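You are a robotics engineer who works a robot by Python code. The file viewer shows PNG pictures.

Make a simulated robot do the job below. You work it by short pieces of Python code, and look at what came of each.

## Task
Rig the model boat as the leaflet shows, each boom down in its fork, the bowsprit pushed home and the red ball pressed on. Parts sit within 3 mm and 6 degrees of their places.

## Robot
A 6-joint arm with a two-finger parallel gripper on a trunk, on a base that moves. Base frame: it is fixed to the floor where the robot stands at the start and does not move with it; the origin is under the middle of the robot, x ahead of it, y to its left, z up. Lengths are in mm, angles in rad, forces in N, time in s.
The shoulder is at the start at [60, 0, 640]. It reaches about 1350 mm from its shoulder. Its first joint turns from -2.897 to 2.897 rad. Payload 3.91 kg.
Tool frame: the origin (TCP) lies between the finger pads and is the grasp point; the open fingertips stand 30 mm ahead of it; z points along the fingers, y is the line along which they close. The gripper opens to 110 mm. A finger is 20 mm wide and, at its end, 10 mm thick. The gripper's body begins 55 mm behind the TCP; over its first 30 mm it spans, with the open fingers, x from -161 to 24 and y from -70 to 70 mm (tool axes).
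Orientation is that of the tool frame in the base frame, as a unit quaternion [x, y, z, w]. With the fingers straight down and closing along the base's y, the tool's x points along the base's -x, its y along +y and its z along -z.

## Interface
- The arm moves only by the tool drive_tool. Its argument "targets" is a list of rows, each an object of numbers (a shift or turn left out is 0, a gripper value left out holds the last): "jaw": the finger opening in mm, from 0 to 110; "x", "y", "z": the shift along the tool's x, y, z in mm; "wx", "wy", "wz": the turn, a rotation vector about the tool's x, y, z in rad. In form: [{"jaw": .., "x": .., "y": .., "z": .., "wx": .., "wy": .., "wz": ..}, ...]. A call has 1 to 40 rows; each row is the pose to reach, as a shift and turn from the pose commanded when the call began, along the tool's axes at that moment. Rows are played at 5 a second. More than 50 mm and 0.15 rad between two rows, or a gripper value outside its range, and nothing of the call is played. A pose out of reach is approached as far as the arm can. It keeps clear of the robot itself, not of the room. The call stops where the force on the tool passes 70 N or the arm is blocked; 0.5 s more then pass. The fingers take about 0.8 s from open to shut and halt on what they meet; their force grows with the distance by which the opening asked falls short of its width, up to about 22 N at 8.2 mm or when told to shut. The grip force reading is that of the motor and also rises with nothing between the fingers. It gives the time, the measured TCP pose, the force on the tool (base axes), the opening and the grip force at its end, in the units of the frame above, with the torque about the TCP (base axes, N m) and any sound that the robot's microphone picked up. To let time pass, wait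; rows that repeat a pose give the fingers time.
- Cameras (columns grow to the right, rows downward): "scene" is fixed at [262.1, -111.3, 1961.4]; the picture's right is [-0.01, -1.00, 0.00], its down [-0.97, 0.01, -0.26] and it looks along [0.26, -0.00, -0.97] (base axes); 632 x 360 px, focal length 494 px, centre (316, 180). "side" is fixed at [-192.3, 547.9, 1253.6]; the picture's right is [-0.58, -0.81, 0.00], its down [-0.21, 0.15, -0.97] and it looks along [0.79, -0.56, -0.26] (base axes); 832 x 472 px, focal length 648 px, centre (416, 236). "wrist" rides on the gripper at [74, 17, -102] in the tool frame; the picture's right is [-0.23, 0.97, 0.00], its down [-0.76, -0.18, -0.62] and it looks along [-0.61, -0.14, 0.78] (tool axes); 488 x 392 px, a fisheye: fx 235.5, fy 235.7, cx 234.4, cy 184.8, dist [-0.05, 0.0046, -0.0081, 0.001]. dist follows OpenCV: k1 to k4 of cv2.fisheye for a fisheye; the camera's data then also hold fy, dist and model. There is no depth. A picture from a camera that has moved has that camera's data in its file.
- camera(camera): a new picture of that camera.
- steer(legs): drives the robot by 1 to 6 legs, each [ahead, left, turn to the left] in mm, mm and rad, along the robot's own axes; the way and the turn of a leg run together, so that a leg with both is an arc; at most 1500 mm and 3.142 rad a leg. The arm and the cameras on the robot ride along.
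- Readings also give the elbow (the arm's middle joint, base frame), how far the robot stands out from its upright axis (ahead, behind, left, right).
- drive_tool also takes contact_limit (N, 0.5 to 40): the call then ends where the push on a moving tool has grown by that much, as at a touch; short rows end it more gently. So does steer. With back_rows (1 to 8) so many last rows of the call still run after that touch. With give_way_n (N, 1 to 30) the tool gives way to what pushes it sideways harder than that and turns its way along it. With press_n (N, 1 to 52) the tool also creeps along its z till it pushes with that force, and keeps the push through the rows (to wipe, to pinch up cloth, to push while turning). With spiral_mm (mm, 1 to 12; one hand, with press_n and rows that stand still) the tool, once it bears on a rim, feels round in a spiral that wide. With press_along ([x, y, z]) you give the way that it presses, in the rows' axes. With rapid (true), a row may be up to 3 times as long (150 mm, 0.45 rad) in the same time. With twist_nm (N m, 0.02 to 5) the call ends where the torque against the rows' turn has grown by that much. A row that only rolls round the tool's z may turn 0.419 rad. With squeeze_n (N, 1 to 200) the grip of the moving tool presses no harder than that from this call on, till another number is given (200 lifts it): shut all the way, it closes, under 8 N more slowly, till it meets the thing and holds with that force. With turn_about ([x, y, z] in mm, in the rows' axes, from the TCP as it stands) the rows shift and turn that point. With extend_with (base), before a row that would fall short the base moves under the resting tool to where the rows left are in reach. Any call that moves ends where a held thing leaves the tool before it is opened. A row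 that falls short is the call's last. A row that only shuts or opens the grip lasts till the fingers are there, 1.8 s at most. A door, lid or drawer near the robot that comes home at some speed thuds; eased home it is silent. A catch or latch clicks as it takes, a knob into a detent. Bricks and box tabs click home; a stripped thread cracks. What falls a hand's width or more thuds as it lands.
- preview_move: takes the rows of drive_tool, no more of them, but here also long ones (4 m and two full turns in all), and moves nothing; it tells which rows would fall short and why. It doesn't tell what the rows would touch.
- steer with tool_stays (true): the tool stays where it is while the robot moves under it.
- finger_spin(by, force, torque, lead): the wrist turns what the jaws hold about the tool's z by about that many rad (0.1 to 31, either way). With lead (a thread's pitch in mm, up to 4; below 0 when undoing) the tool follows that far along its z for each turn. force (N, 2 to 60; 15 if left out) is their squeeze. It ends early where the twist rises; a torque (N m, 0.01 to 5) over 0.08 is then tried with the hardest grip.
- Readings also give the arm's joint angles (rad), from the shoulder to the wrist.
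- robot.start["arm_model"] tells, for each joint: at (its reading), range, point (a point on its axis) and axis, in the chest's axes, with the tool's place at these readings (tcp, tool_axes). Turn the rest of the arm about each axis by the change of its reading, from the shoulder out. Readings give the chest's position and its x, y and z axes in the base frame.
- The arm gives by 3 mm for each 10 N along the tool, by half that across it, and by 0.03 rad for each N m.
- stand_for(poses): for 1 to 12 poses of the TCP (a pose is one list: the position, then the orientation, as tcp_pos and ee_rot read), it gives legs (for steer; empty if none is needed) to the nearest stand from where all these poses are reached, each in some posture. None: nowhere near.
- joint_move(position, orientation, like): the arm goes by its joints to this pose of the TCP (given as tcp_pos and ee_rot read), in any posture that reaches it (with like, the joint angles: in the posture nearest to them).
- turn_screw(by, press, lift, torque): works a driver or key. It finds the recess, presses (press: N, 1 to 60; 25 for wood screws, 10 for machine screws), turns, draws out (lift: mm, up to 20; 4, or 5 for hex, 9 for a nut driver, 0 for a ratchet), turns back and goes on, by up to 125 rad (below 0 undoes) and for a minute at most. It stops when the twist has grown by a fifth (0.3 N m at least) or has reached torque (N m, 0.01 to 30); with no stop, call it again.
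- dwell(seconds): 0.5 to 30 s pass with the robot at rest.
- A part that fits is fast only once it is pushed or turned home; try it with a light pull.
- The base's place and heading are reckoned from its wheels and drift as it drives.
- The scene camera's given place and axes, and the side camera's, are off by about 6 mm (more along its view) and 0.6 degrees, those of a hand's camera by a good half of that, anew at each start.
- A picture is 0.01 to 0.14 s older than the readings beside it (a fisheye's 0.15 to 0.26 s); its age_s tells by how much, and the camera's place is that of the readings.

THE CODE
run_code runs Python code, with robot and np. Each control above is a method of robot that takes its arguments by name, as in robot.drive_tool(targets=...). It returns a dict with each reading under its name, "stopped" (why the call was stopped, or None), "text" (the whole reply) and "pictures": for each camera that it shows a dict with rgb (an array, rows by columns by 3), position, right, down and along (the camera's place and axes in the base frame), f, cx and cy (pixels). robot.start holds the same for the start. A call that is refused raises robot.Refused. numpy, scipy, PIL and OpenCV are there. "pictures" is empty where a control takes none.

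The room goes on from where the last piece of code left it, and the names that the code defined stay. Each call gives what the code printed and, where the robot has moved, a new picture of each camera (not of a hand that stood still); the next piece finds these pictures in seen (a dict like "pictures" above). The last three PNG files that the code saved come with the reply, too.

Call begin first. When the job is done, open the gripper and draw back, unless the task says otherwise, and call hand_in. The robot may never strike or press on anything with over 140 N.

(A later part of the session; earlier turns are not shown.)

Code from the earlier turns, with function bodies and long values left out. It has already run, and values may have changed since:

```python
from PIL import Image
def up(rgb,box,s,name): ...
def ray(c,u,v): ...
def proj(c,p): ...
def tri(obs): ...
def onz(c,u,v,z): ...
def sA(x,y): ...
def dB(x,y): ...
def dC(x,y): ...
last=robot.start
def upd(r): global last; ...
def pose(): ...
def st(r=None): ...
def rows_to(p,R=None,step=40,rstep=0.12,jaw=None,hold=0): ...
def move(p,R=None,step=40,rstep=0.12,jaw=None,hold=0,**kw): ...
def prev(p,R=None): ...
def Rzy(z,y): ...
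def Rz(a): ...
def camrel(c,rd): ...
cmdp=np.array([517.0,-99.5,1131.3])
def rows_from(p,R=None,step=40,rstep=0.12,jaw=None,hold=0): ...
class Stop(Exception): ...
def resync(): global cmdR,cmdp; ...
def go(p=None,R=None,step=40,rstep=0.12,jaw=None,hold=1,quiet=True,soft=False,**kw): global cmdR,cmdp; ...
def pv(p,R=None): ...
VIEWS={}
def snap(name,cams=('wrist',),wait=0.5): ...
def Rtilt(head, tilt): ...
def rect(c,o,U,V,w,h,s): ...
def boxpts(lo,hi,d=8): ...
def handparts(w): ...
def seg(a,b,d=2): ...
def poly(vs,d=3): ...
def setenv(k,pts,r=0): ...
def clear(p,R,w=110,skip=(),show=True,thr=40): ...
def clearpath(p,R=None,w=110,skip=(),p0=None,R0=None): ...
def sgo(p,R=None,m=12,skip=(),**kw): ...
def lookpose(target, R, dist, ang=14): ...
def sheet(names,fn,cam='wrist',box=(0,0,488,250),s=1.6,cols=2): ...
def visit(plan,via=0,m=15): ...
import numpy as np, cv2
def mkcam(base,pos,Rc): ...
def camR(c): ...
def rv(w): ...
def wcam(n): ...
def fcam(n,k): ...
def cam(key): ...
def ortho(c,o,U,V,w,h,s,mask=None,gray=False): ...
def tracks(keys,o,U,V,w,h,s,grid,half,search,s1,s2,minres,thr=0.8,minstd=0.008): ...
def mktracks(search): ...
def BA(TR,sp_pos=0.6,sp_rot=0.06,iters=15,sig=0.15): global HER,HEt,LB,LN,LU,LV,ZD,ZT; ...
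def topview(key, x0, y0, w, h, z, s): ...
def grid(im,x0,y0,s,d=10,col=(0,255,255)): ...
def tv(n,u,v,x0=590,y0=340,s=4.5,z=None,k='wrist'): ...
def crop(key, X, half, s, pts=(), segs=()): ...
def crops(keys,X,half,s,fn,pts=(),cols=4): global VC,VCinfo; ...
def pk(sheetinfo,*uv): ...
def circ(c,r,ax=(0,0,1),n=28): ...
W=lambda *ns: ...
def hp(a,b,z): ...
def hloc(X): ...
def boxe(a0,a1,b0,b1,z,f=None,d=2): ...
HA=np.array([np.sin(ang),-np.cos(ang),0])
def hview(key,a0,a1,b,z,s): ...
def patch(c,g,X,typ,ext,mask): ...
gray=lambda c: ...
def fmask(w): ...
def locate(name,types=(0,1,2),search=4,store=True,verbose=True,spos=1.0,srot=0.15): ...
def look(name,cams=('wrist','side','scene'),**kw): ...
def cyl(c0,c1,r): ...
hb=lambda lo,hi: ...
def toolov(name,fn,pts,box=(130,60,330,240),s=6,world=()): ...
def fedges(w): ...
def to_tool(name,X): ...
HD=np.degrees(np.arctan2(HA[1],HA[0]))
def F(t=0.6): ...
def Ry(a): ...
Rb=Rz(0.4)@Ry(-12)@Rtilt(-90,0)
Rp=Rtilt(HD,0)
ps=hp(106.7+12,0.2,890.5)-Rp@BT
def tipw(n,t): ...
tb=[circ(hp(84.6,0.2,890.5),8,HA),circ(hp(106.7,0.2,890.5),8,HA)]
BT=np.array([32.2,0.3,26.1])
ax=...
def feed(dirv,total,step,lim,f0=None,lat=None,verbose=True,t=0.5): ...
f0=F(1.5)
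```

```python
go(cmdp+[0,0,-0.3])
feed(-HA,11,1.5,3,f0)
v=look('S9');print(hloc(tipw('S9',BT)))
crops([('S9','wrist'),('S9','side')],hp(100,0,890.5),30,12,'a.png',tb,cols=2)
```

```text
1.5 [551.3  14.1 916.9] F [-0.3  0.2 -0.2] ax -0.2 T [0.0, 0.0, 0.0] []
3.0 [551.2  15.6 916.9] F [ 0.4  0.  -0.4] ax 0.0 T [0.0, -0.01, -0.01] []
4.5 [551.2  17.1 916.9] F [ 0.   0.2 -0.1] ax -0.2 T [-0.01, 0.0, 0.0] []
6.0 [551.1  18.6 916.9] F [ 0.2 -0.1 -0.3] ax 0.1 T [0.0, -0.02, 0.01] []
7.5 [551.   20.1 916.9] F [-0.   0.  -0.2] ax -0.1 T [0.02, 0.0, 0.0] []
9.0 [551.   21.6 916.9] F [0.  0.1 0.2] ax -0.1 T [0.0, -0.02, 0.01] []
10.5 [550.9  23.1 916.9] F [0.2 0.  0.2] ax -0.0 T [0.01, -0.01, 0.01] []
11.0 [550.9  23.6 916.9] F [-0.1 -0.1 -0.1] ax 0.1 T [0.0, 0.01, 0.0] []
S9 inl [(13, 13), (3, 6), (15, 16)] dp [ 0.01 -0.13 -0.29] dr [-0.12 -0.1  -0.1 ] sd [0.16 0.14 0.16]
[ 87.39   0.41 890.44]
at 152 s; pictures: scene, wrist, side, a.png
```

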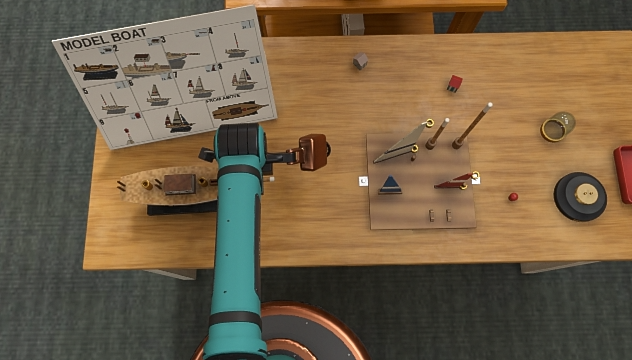

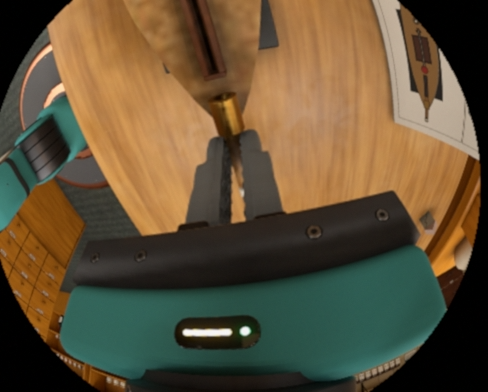

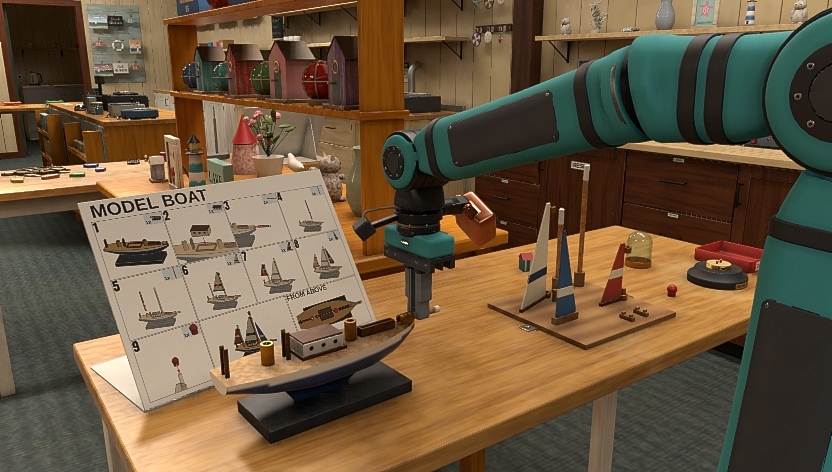

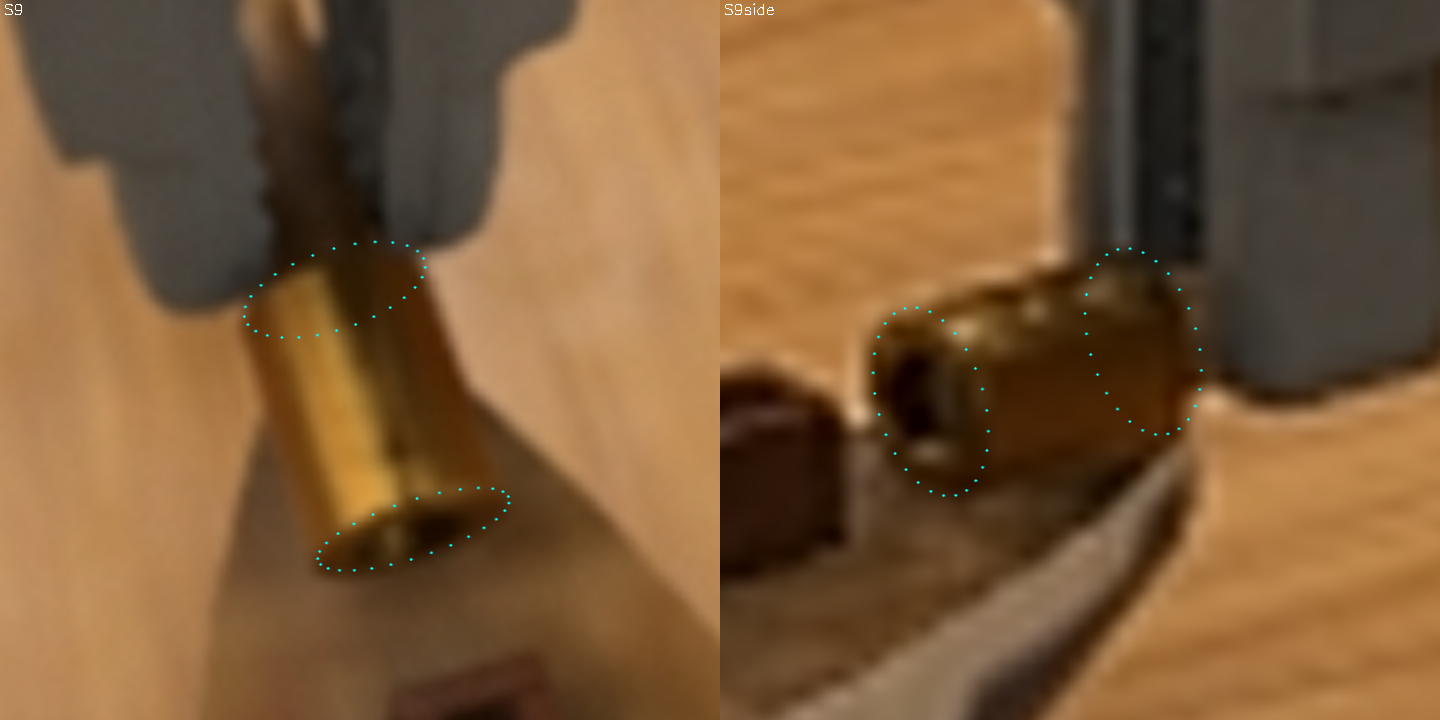

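```python
go(jaw=20,hold=4)
go(cmdp+HA*17,step=5)
v=look('S10')
go(jaw=0,hold=6,squeeze_n=20,quiet=False)
print(F()-f0)
s,f=feed(-HA,17.5,1.25,3,f0)
v=look('S11');print(hloc(tipw('S11',BT+[17,0,0])))
crops([('S10','wrist'),('S10','side'),('S11','wrist'),('S11','side')],hp(105,0,890.5),50,7,'a.png',tb,cols=2)
```

```text
S10 inl [(8, 8), (0, 1), (11, 12)] dp [-0.23  0.62  0.16] dr [-0.09 -0.06 -0.06] sd [0.29 0.25 0.18]
err [-0.6  2.1 -0.5] [-0.08 -0.08 -0.06]
t 156.7 pos [551.1, 8.7, 916.4] q [0.691, 0.723, 0.0, 0.001] F [1.8, 0.9, 0.2] T [-0.01, -0.1, -0.04] w 8.4 ff 22.7 stop None
    mean force: [0.77, 0.07, 0.47]
    joints allow a turn about the tool's z of: [1.396, -4.538]
[ 0.9   0.04 -0.29]
1.2 [551.6   7.9 916.9] F [ 0.8 -1.3  0.6] ax 1.3 T [-0.02, -0.03, -0.08] []
2.5 [551.5   9.1 916.9] F [ 0.3 -1.4  0.6] ax 1.4 T [-0.05, -0.03, 0.0] []
3.8 [551.5  10.4 916.9] F [ 0.2 -2.2  0.4] ax 2.2 T [-0.07, 0.01, 0.02] []
5.0 [551.4  11.6 916.9] F [ 0.4 -2.4  0.5] ax 2.5 T [-0.1, 0.0, 0.0] []
6.2 [551.4  12.9 916.9] F [ 0.3 -2.8  0.1] ax 2.8 T [-0.12, -0.01, 0.05] []
7.5 [551.3  14.1 916.9] F [ 0.3 -2.6  0.5] ax 2.6 T [-0.06, 0.04, 0.0] []
8.8 [551.3  15.4 916.9] F [-0.  -2.8  0.4] ax 2.7 T [-0.1, 0.0, 0.04] []
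10.0 [551.2  16.6 916.9] F [ 0.4 -3.1  0.2] ax 3.1 T [-0.12, 0.0, 0.05] []
S11 inl [(9, 9), (2, 3), (12, 15)] dp [ 0.16 -0.86  0.52] dr [-0.24 -0.05 -0.04] sd [0.18 0.15 0.17]
[ 78.18   0.47 891.12]
at 165 s; pictures: scene, wrist, side, a.png
```

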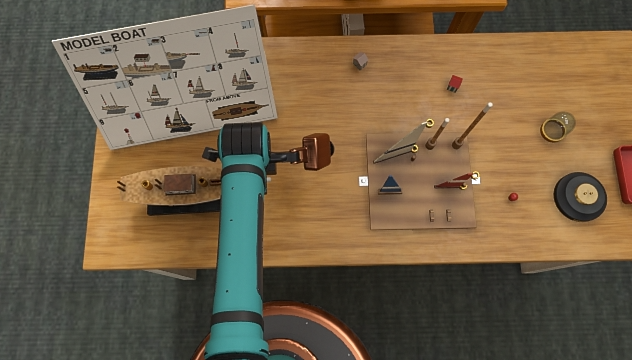

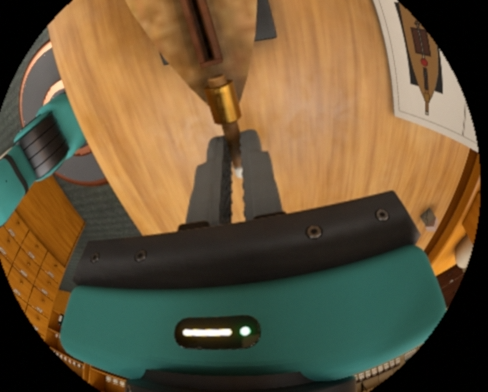

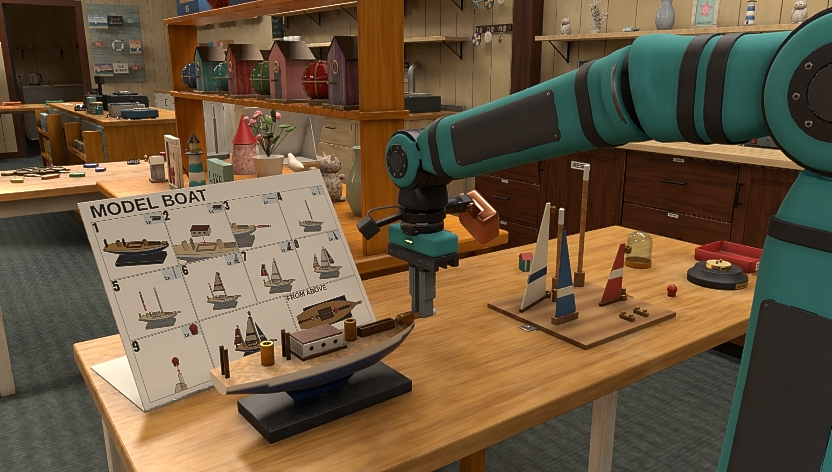

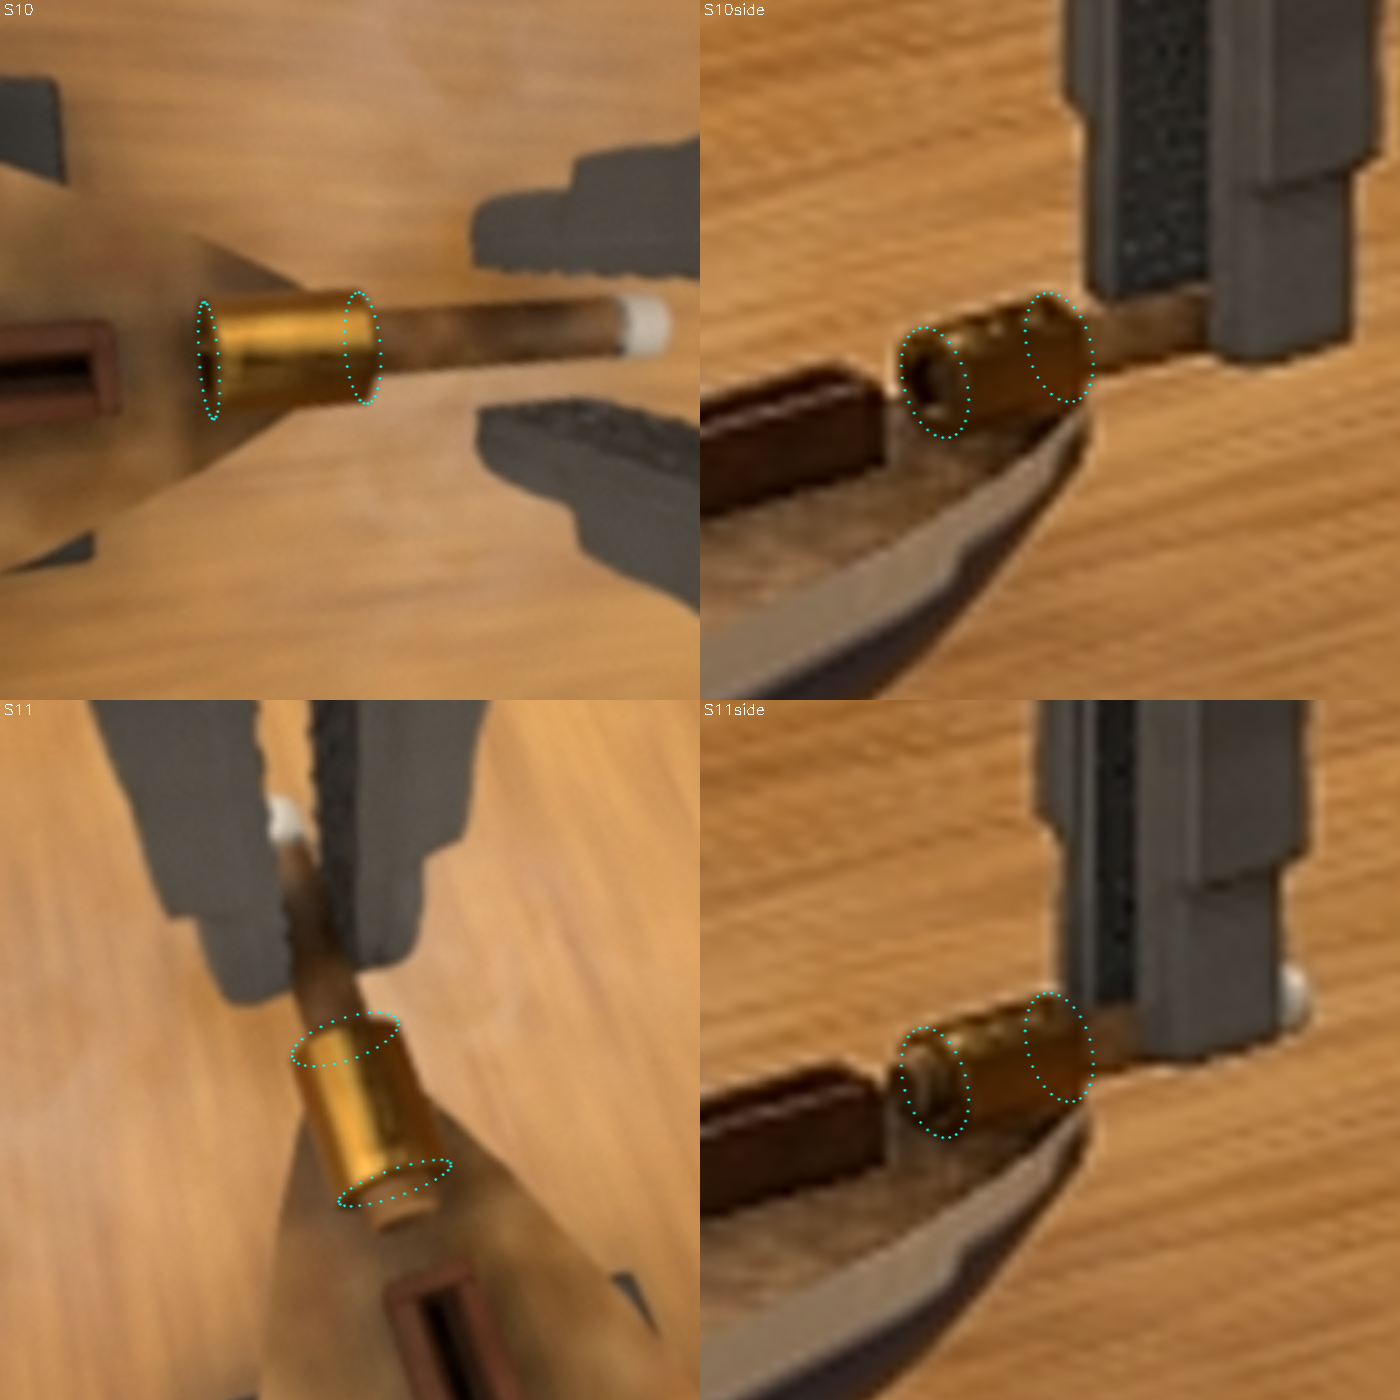

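```python
s,f=feed(-HA,9.5,0.8,5.5,f0)
v=look('S12');print(hloc(tipw('S12',BT+[17,0,0])))
crops([('S12','wrist'),('S12','side')],hp(90,0,890.5),35,10,'a.png',tb+[boxe(14.3,71.7,-6,6,896.5)],cols=2)
```

```text
0.8 [551.2  17.4 916.9] F [ 0.4 -3.2  0.6] ax 3.2 T [-0.13, -0.04, 0.03] []
1.6 [551.1  18.2 916.9] F [ 0.2 -3.3  2.5] ax 3.3 T [-0.1, -0.02, 0.05] []
2.4 [551.1  19.  916.9] F [ 0.6 -3.6  3. ] ax 3.6 T [-0.1, -0.01, 0.02] []
3.2 [551.   19.8 916.9] F [ 0.7 -3.7  2.7] ax 3.8 T [-0.08, -0.02, 0.0] []
4.0 [551.   20.6 916.9] F [ 0.4 -3.9  3.2] ax 3.9 T [-0.13, -0.02, -0.03] []
4.8 [551.   21.4 916.9] F [ 0.  -3.5  2.3] ax 3.5 T [-0.1, 0.0, 0.03] []
5.6 [550.9  22.2 916.9] F [ 0.3 -3.8  3.1] ax 3.9 T [-0.08, -0.01, 0.04] []
6.4 [550.9  23.  916.9] F [ 0.2 -3.5  3.2] ax 3.5 T [-0.13, 0.0, -0.02] []
7.2 [550.9  23.8 916.9] F [ 0.4 -4.1  2.9] ax 4.1 T [-0.11, 0.0, 0.03] []
8.0 [550.8  24.6 916.9] F [ 0.2 -5.9  2.6] ax 5.9 T [-0.2, 0.02, -0.01] []
S12 inl [(10, 10), (3, 5), (6, 10)] dp [ 0.33 -1.87  0.75] dr [-0.12 -0.05 -0.13] sd [0.15 0.13 0.16]
[ 71.14   0.68 891.45]
at 175 s; pictures: scene, wrist, side, a.png
```

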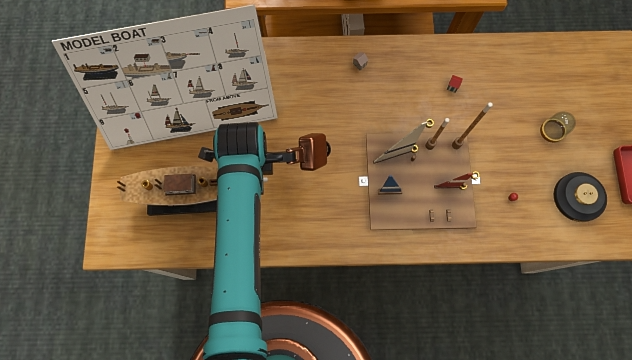

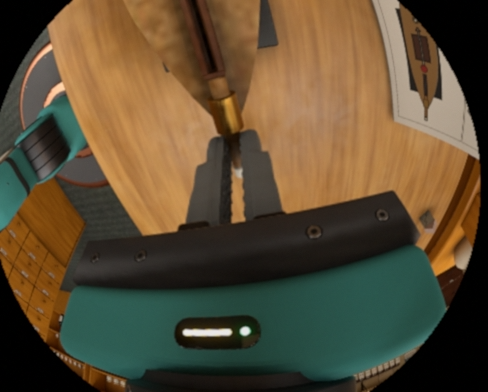

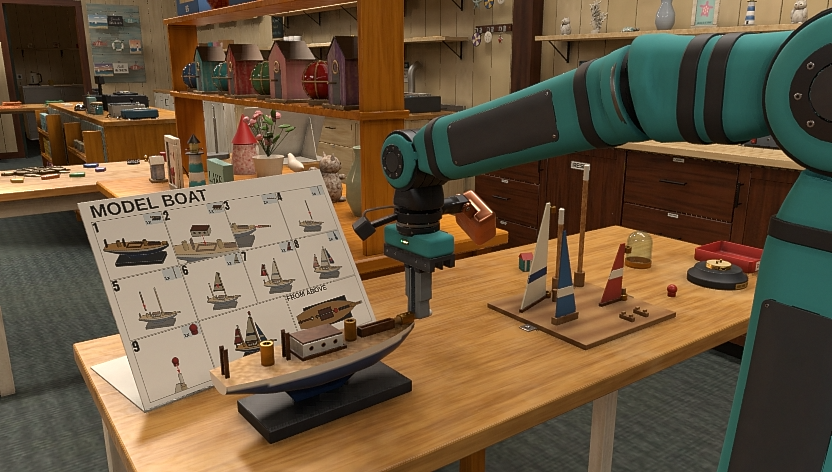

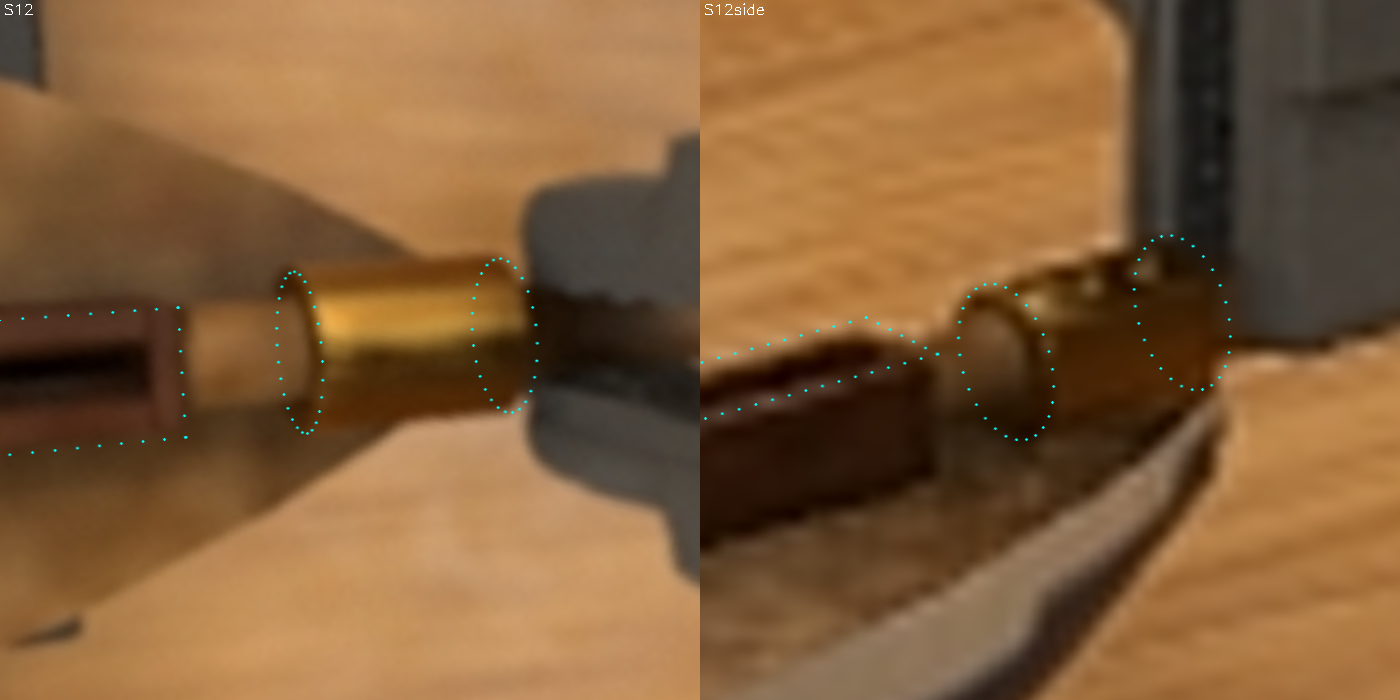

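```python
s,f=feed(-HA,0.5,0.5,8,f0)
go(cmdp+HA*1.5+[0,0,0.6]);print(F()-f0)
go(jaw=24,hold=4)
go(cmdp+[0,0,45],step=15)
go(hp(90,0,965),jaw=110,hold=3)
v=look('S13')
setenv('sprit',cyl(hp(72,0,890.5),hp(144,0,890.5),5))
Image.fromarray(hview(('S13','wrist'),50,160,20,890.5,12)).save('a.png')
```

```text
0.5 [550.8  25.1 916.9] F [ 0.5 -7.3  2.7] ax 7.3 T [-0.21, -0.01, 0.04] []
[ 0.49 -4.51  0.24]
S13 inl [(32, 32), (14, 26), (21, 23)] dp [ 0.02 -0.02  0.06] dr [-0.13  0.14 -0.16] sd [0.13 0.13 0.13]
at 181 s; pictures: scene, wrist, side, a.png
```

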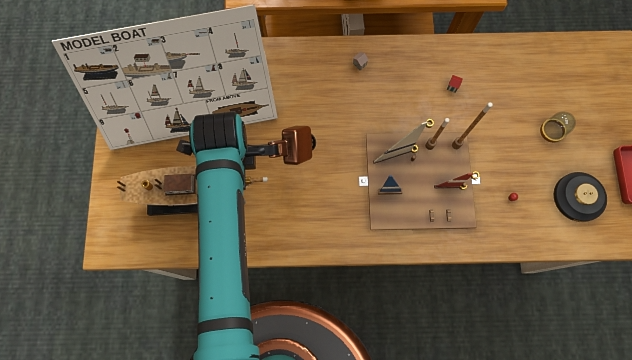

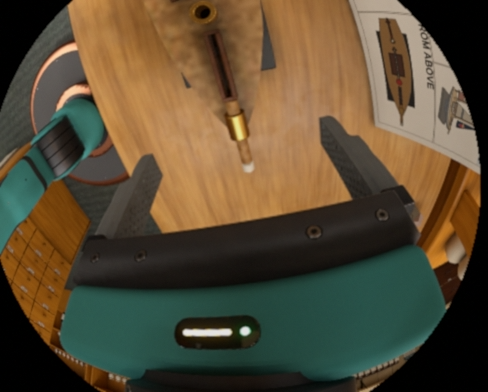

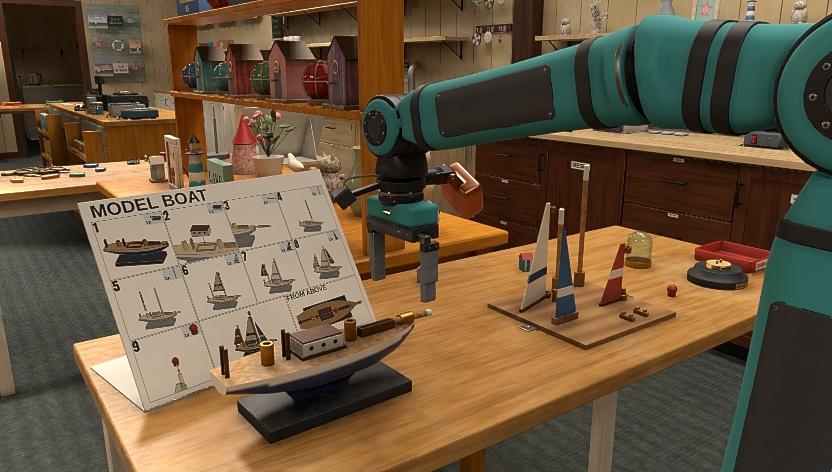

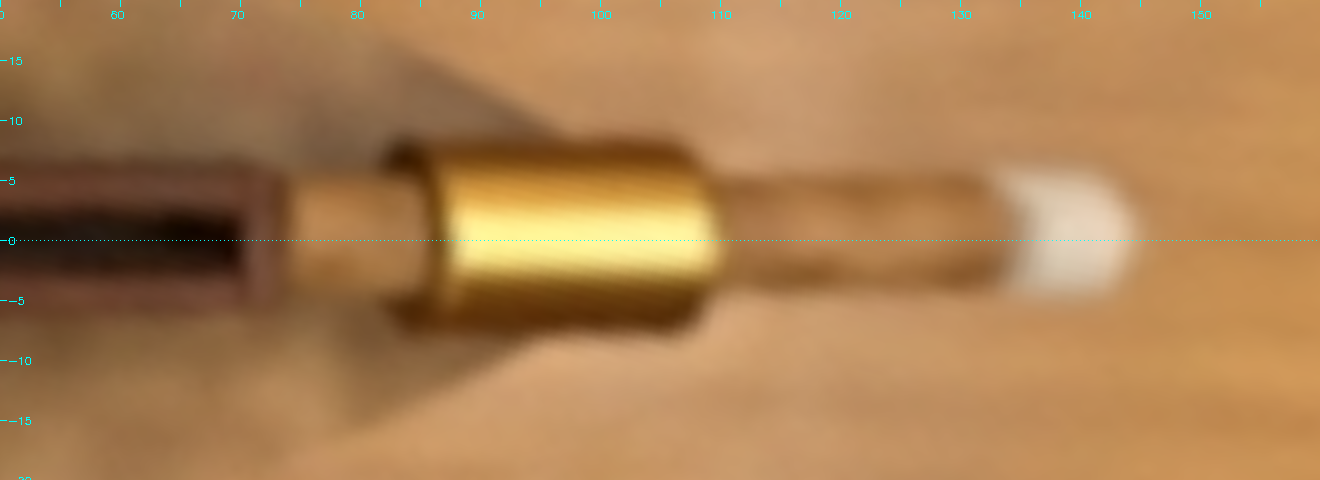

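```python
sgo([520,-100,1130],Rtilt(-45,0))
pl=[('M1',(600,-300,1110),-50,15),('M2',(620,-400,1115),0,10),('M3',(625,-500,1115),50,10),('M4',(570,-390,1070),0,35),('M5',(640,-270,1090),-90,20),('M6',(653,-454,1115),0,0)]
for n,p,h,t in pl:
    sgo(p,Rtilt(h,t),m=14);look(n)
sheet([a[0] for a in pl],'a.png')
```

```text
M1 too few 4
M2 inl [(12, 12), (0, 0), (9, 9)] dp [-0.34  0.57  0.98] dr [ 0.16 -0.01  0.12] sd [0.56 0.66 0.6 ]
M3 too few 4
M4 inl [(28, 28), (0, 0), (4, 5)] dp [0.16 0.05 0.01] dr [-0.03 -0.1   0.  ] sd [0.67 0.73 0.77]
M5 too few 2
M6 inl [(0, 0), (0, 0), (13, 13)] dp [-0.02  0.26  0.88] dr [ 0.11 -0.01 -0.01] sd [0.64 0.75 0.69]
at 202 s; pictures: scene, wrist, side, a.png
```

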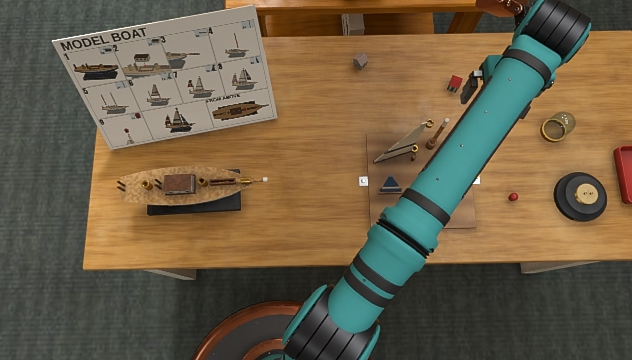

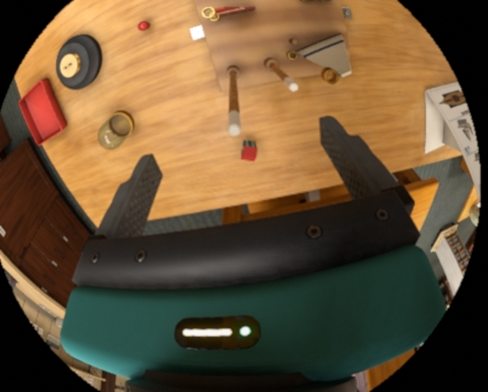

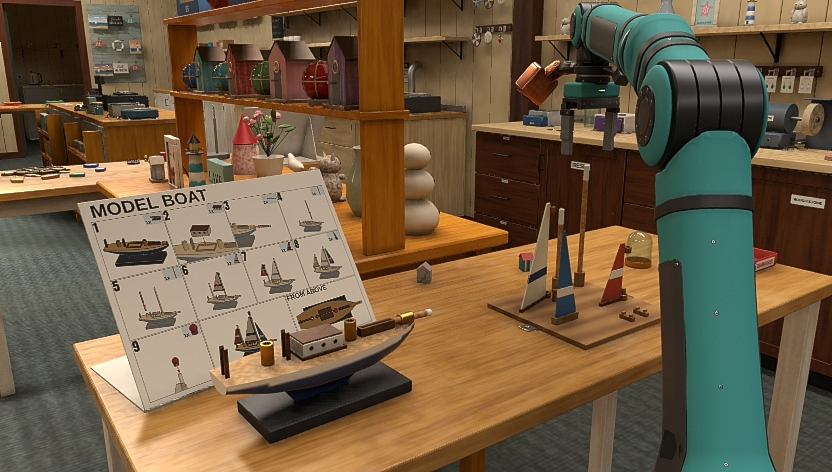

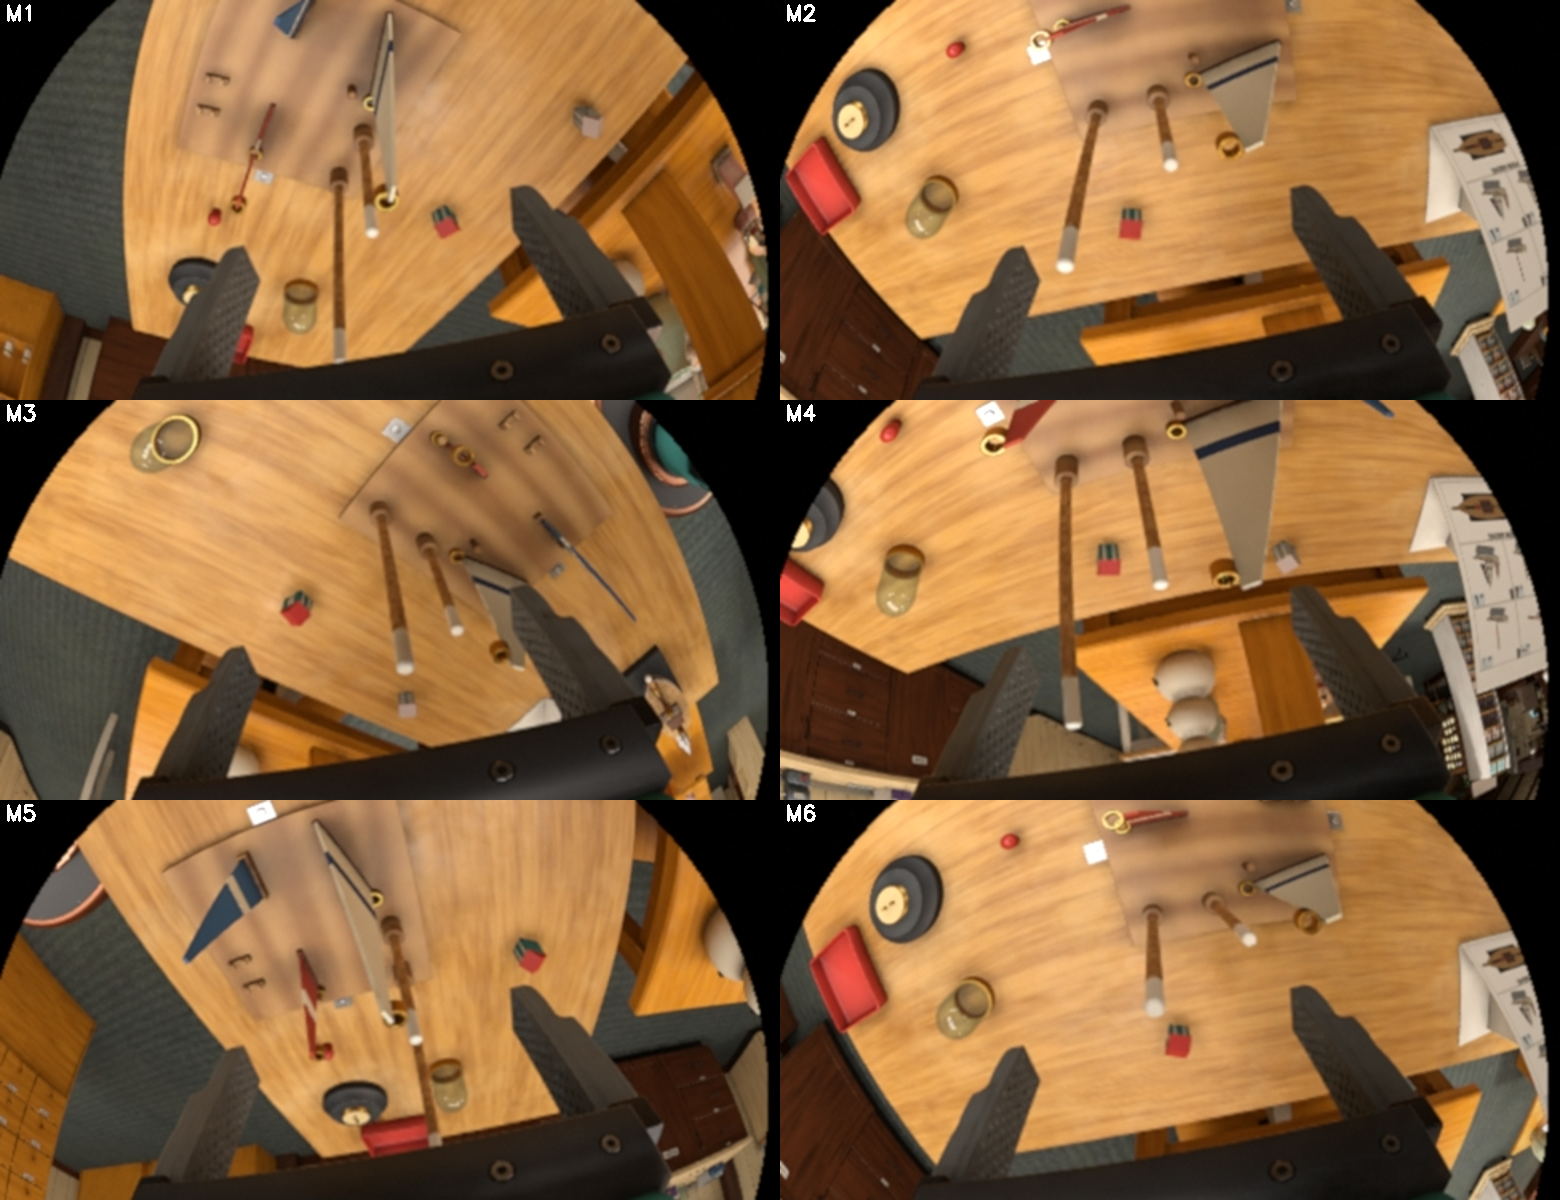

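```python
def multi(items,half,s,fn,cols=4,pts=()):
    r=[crop(k,X,half,s,pts) for k,X in items];ims=[a[0] for a in r];vc=[a[1] for a in r];n=ims[0].shape[0]
    while len(ims)%cols: ims.append(ims[0]*0)
    Image.fromarray(np.vstack([np.hstack(ims[i:i+cols]) for i in range(0,len(ims),cols)])).save(fn)
    return (vc,(n,cols))
m1=multi([(k,(653.3,-455,1055)) for k in W('M2','M3','M4','M6')]+[(k,(653.5,-391,975)) for k in W('M1','M2','M3','M4')]+[(k,(653.5,-391,975)) for k in W('M5','M6','B6')+[('M6','side')]],18,10,'a.png')
m2=multi([(k,(652,-454,830)) for k in W('M1','M3','M4','S2')]+[(k,(652,-454,830)) for k in W('S1','B4','B6','B2')]+[(k,(653,-391,830)) for k in W('M4','M5','S2','B6')],24,7.5,'b.png')
m3=multi([(k,(642,-348,992)) for k in W('M1','M2','M3','M4','M5','M6')+[('M6','side'),('S13','scene')]],22,8,'c.png')
```

```text
at 202 s; pictures: a.png, b.png, c.png
```

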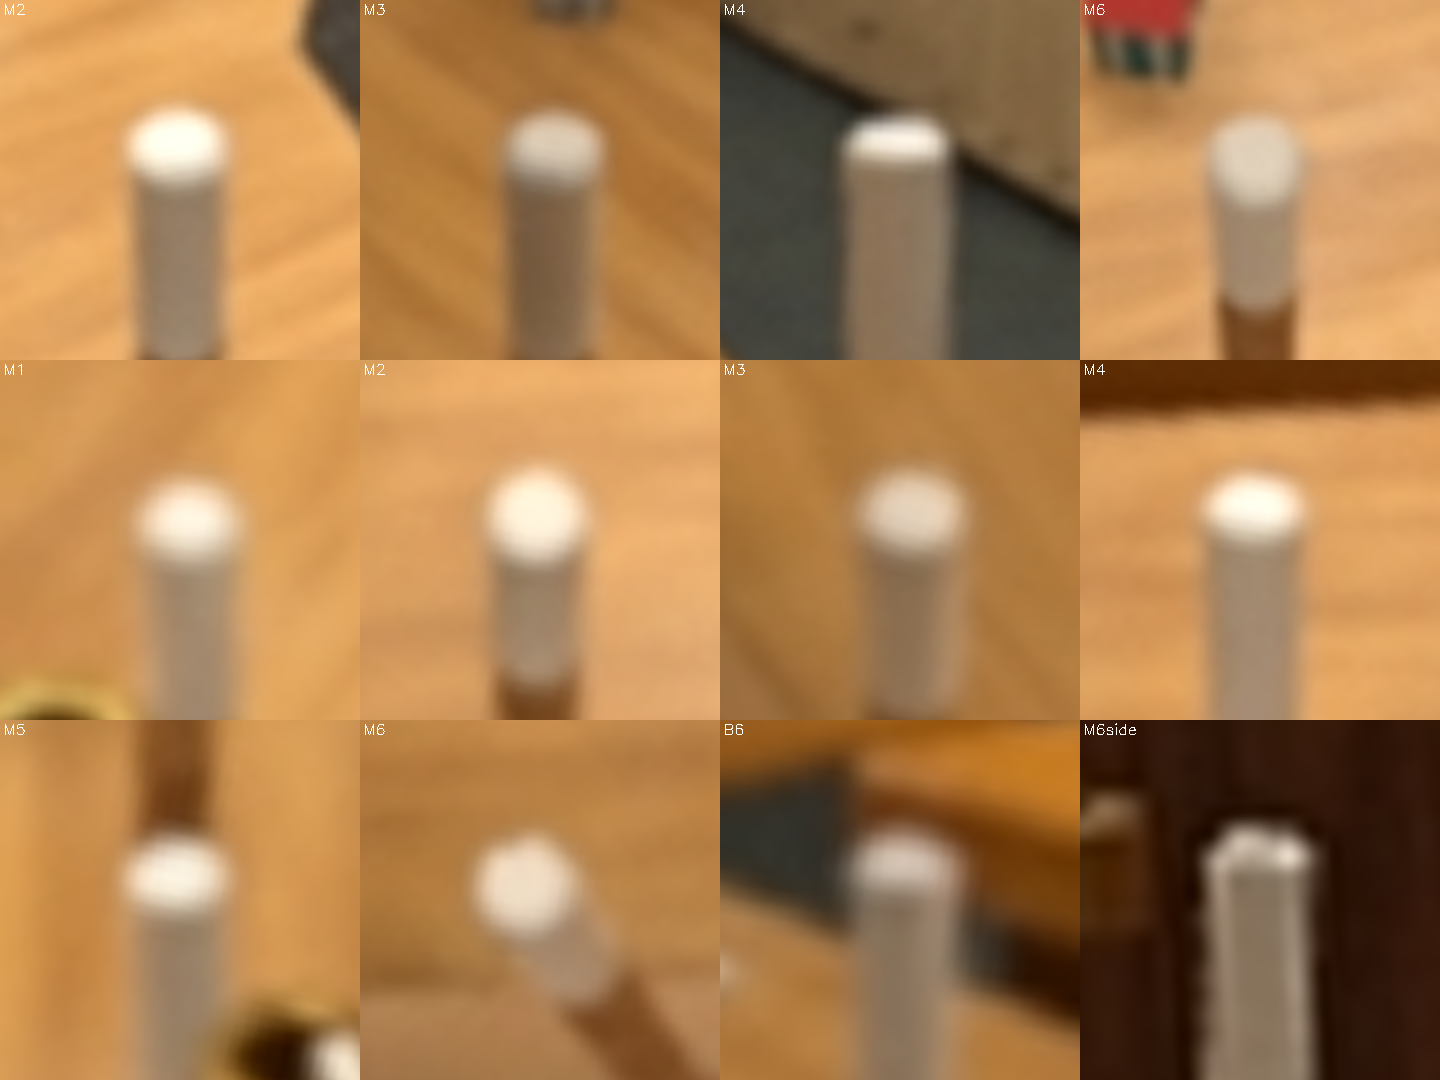

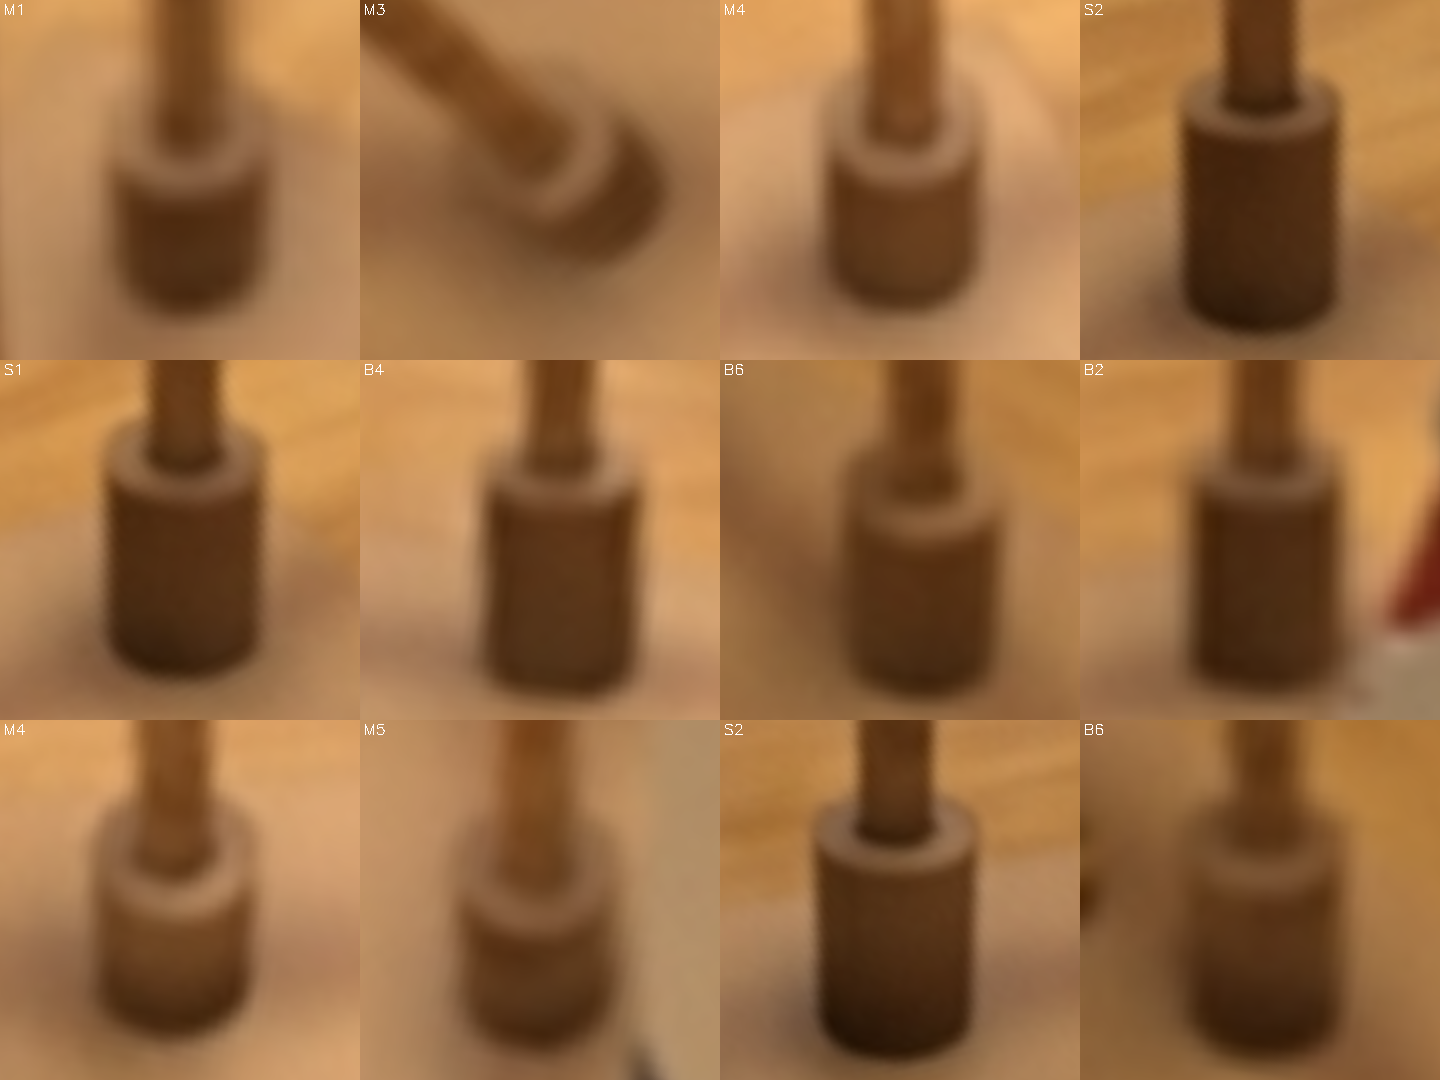

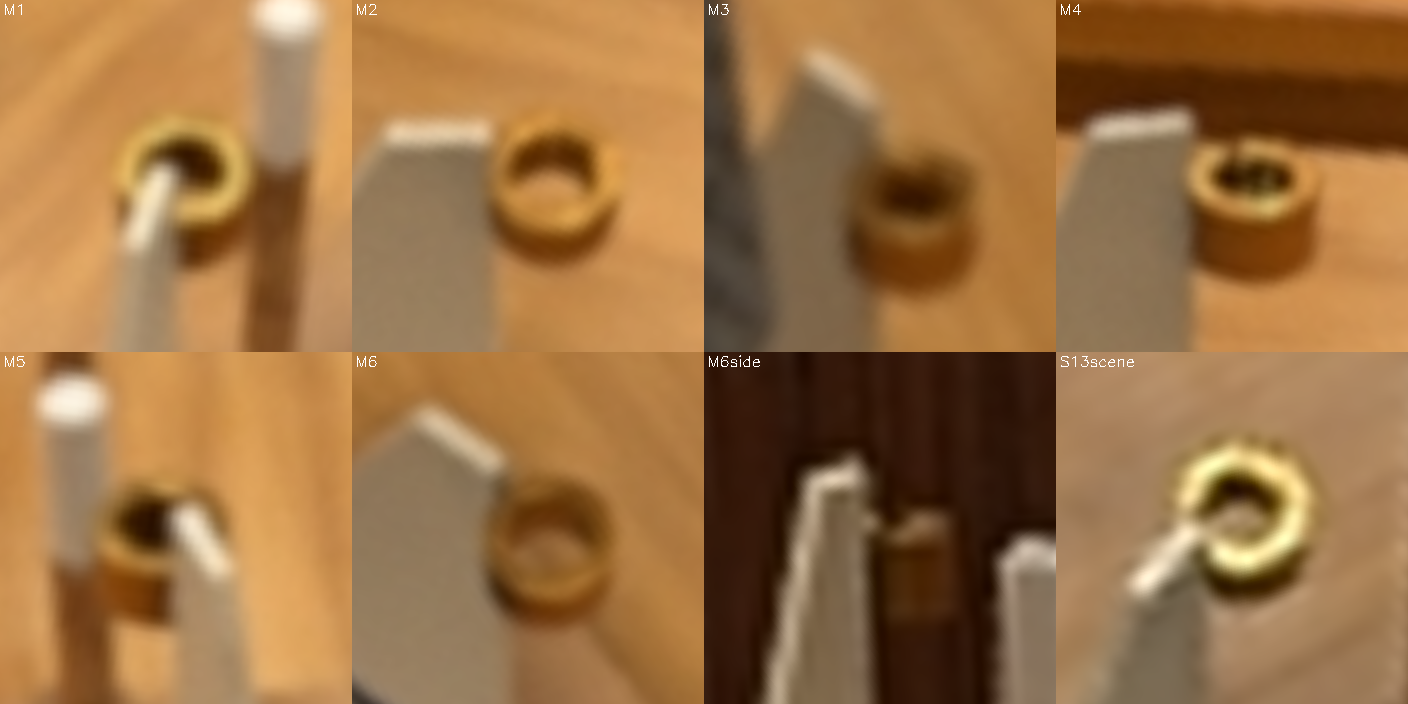

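```python
TT=pk(m1,(177,146),(555,147),(897,140),(1255,161));print('tall top',TT)
ST=pk(m1,(189,520),(537,516),(912,513),(1254,508),(177,878),(524,885),(906,862),(1260,852));print('short top',ST)
TB=pk(m2,(189,135),(903,127),(1260,103),(185,460),(562,470),(922,488),(1265,472));print('tall holder',TB)
SB=pk(m2,(176,856),(541,875),(896,832),(1265,845));print('short holder',SB)
print('holder bottom',pk(m2,(184,262),(902,257),(1259,298),(183,640),(558,666),(922,652),(1264,662)))
MR=pk(m3,(184,170),(555,174),(914,192),(1255,178),(164,522),(550,535),(1245,509));print('main ring top',MR)
print('main top luff',pk(m3,(168,167),(491,130),(874,102),(1191,120),(183,507),(500,468)),pk(m3,(135,250),(385,133),(810,57),(1088,130),(220,576),(420,411)))
```

```text
tall top (array([ 654.39, -455.12, 1058.74]), [0.16, 0.64, 0.11, 0.77])
short top (array([ 653.81, -390.8 ,  978.89]), [1.43, 0.28, 1.03, 0.42, 0.68, 0.65, 0.48, 1.05])
tall holder (array([ 653.18, -455.67,  839.83]), [2.17, 0.82, 0.96, 1.43, 1.05, 0.91, 0.65])
short holder (array([ 653.65, -390.4 ,  838.92]), [0.15, 1.45, 1.12, 0.63])
holder bottom (array([ 653.59, -455.59,  809.86]), [1.9, 0.64, 0.6, 1.07, 0.62, 0.94, 0.3])
main ring top (array([ 643.83, -350.74,  990.71]), [1.38, 0.24, 1.52, 0.09, 0.53, 0.85, 0.34])
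main top luff (array([ 641.67, -343.15, 1000.1 ]), [1.71, 0.69, 1.44, 0.24, 0.18, 0.56]) (array([ 637.93, -331.02,  999.66]), [1.75, 0.37, 1.34, 0.19, 0.3, 0.78])
at 202 s; pictures: none, as the robot has not moved
```

```python
ZB=810.4
R0=Rtilt(0,0)
go([654.1,-455.3,1115],R0,jaw=28,hold=3)
go([654.1,-455.3,1018],step=15,contact_limit=3)
v=look('T1')
toolov('T1','a.png',[seg((0,0,-40),(0,0,178),4)]+fedges(28),box=(160,50,310,230),s=6)
```

```text
T1 too few 5
at 208 s; pictures: scene, wrist, side, a.png
```

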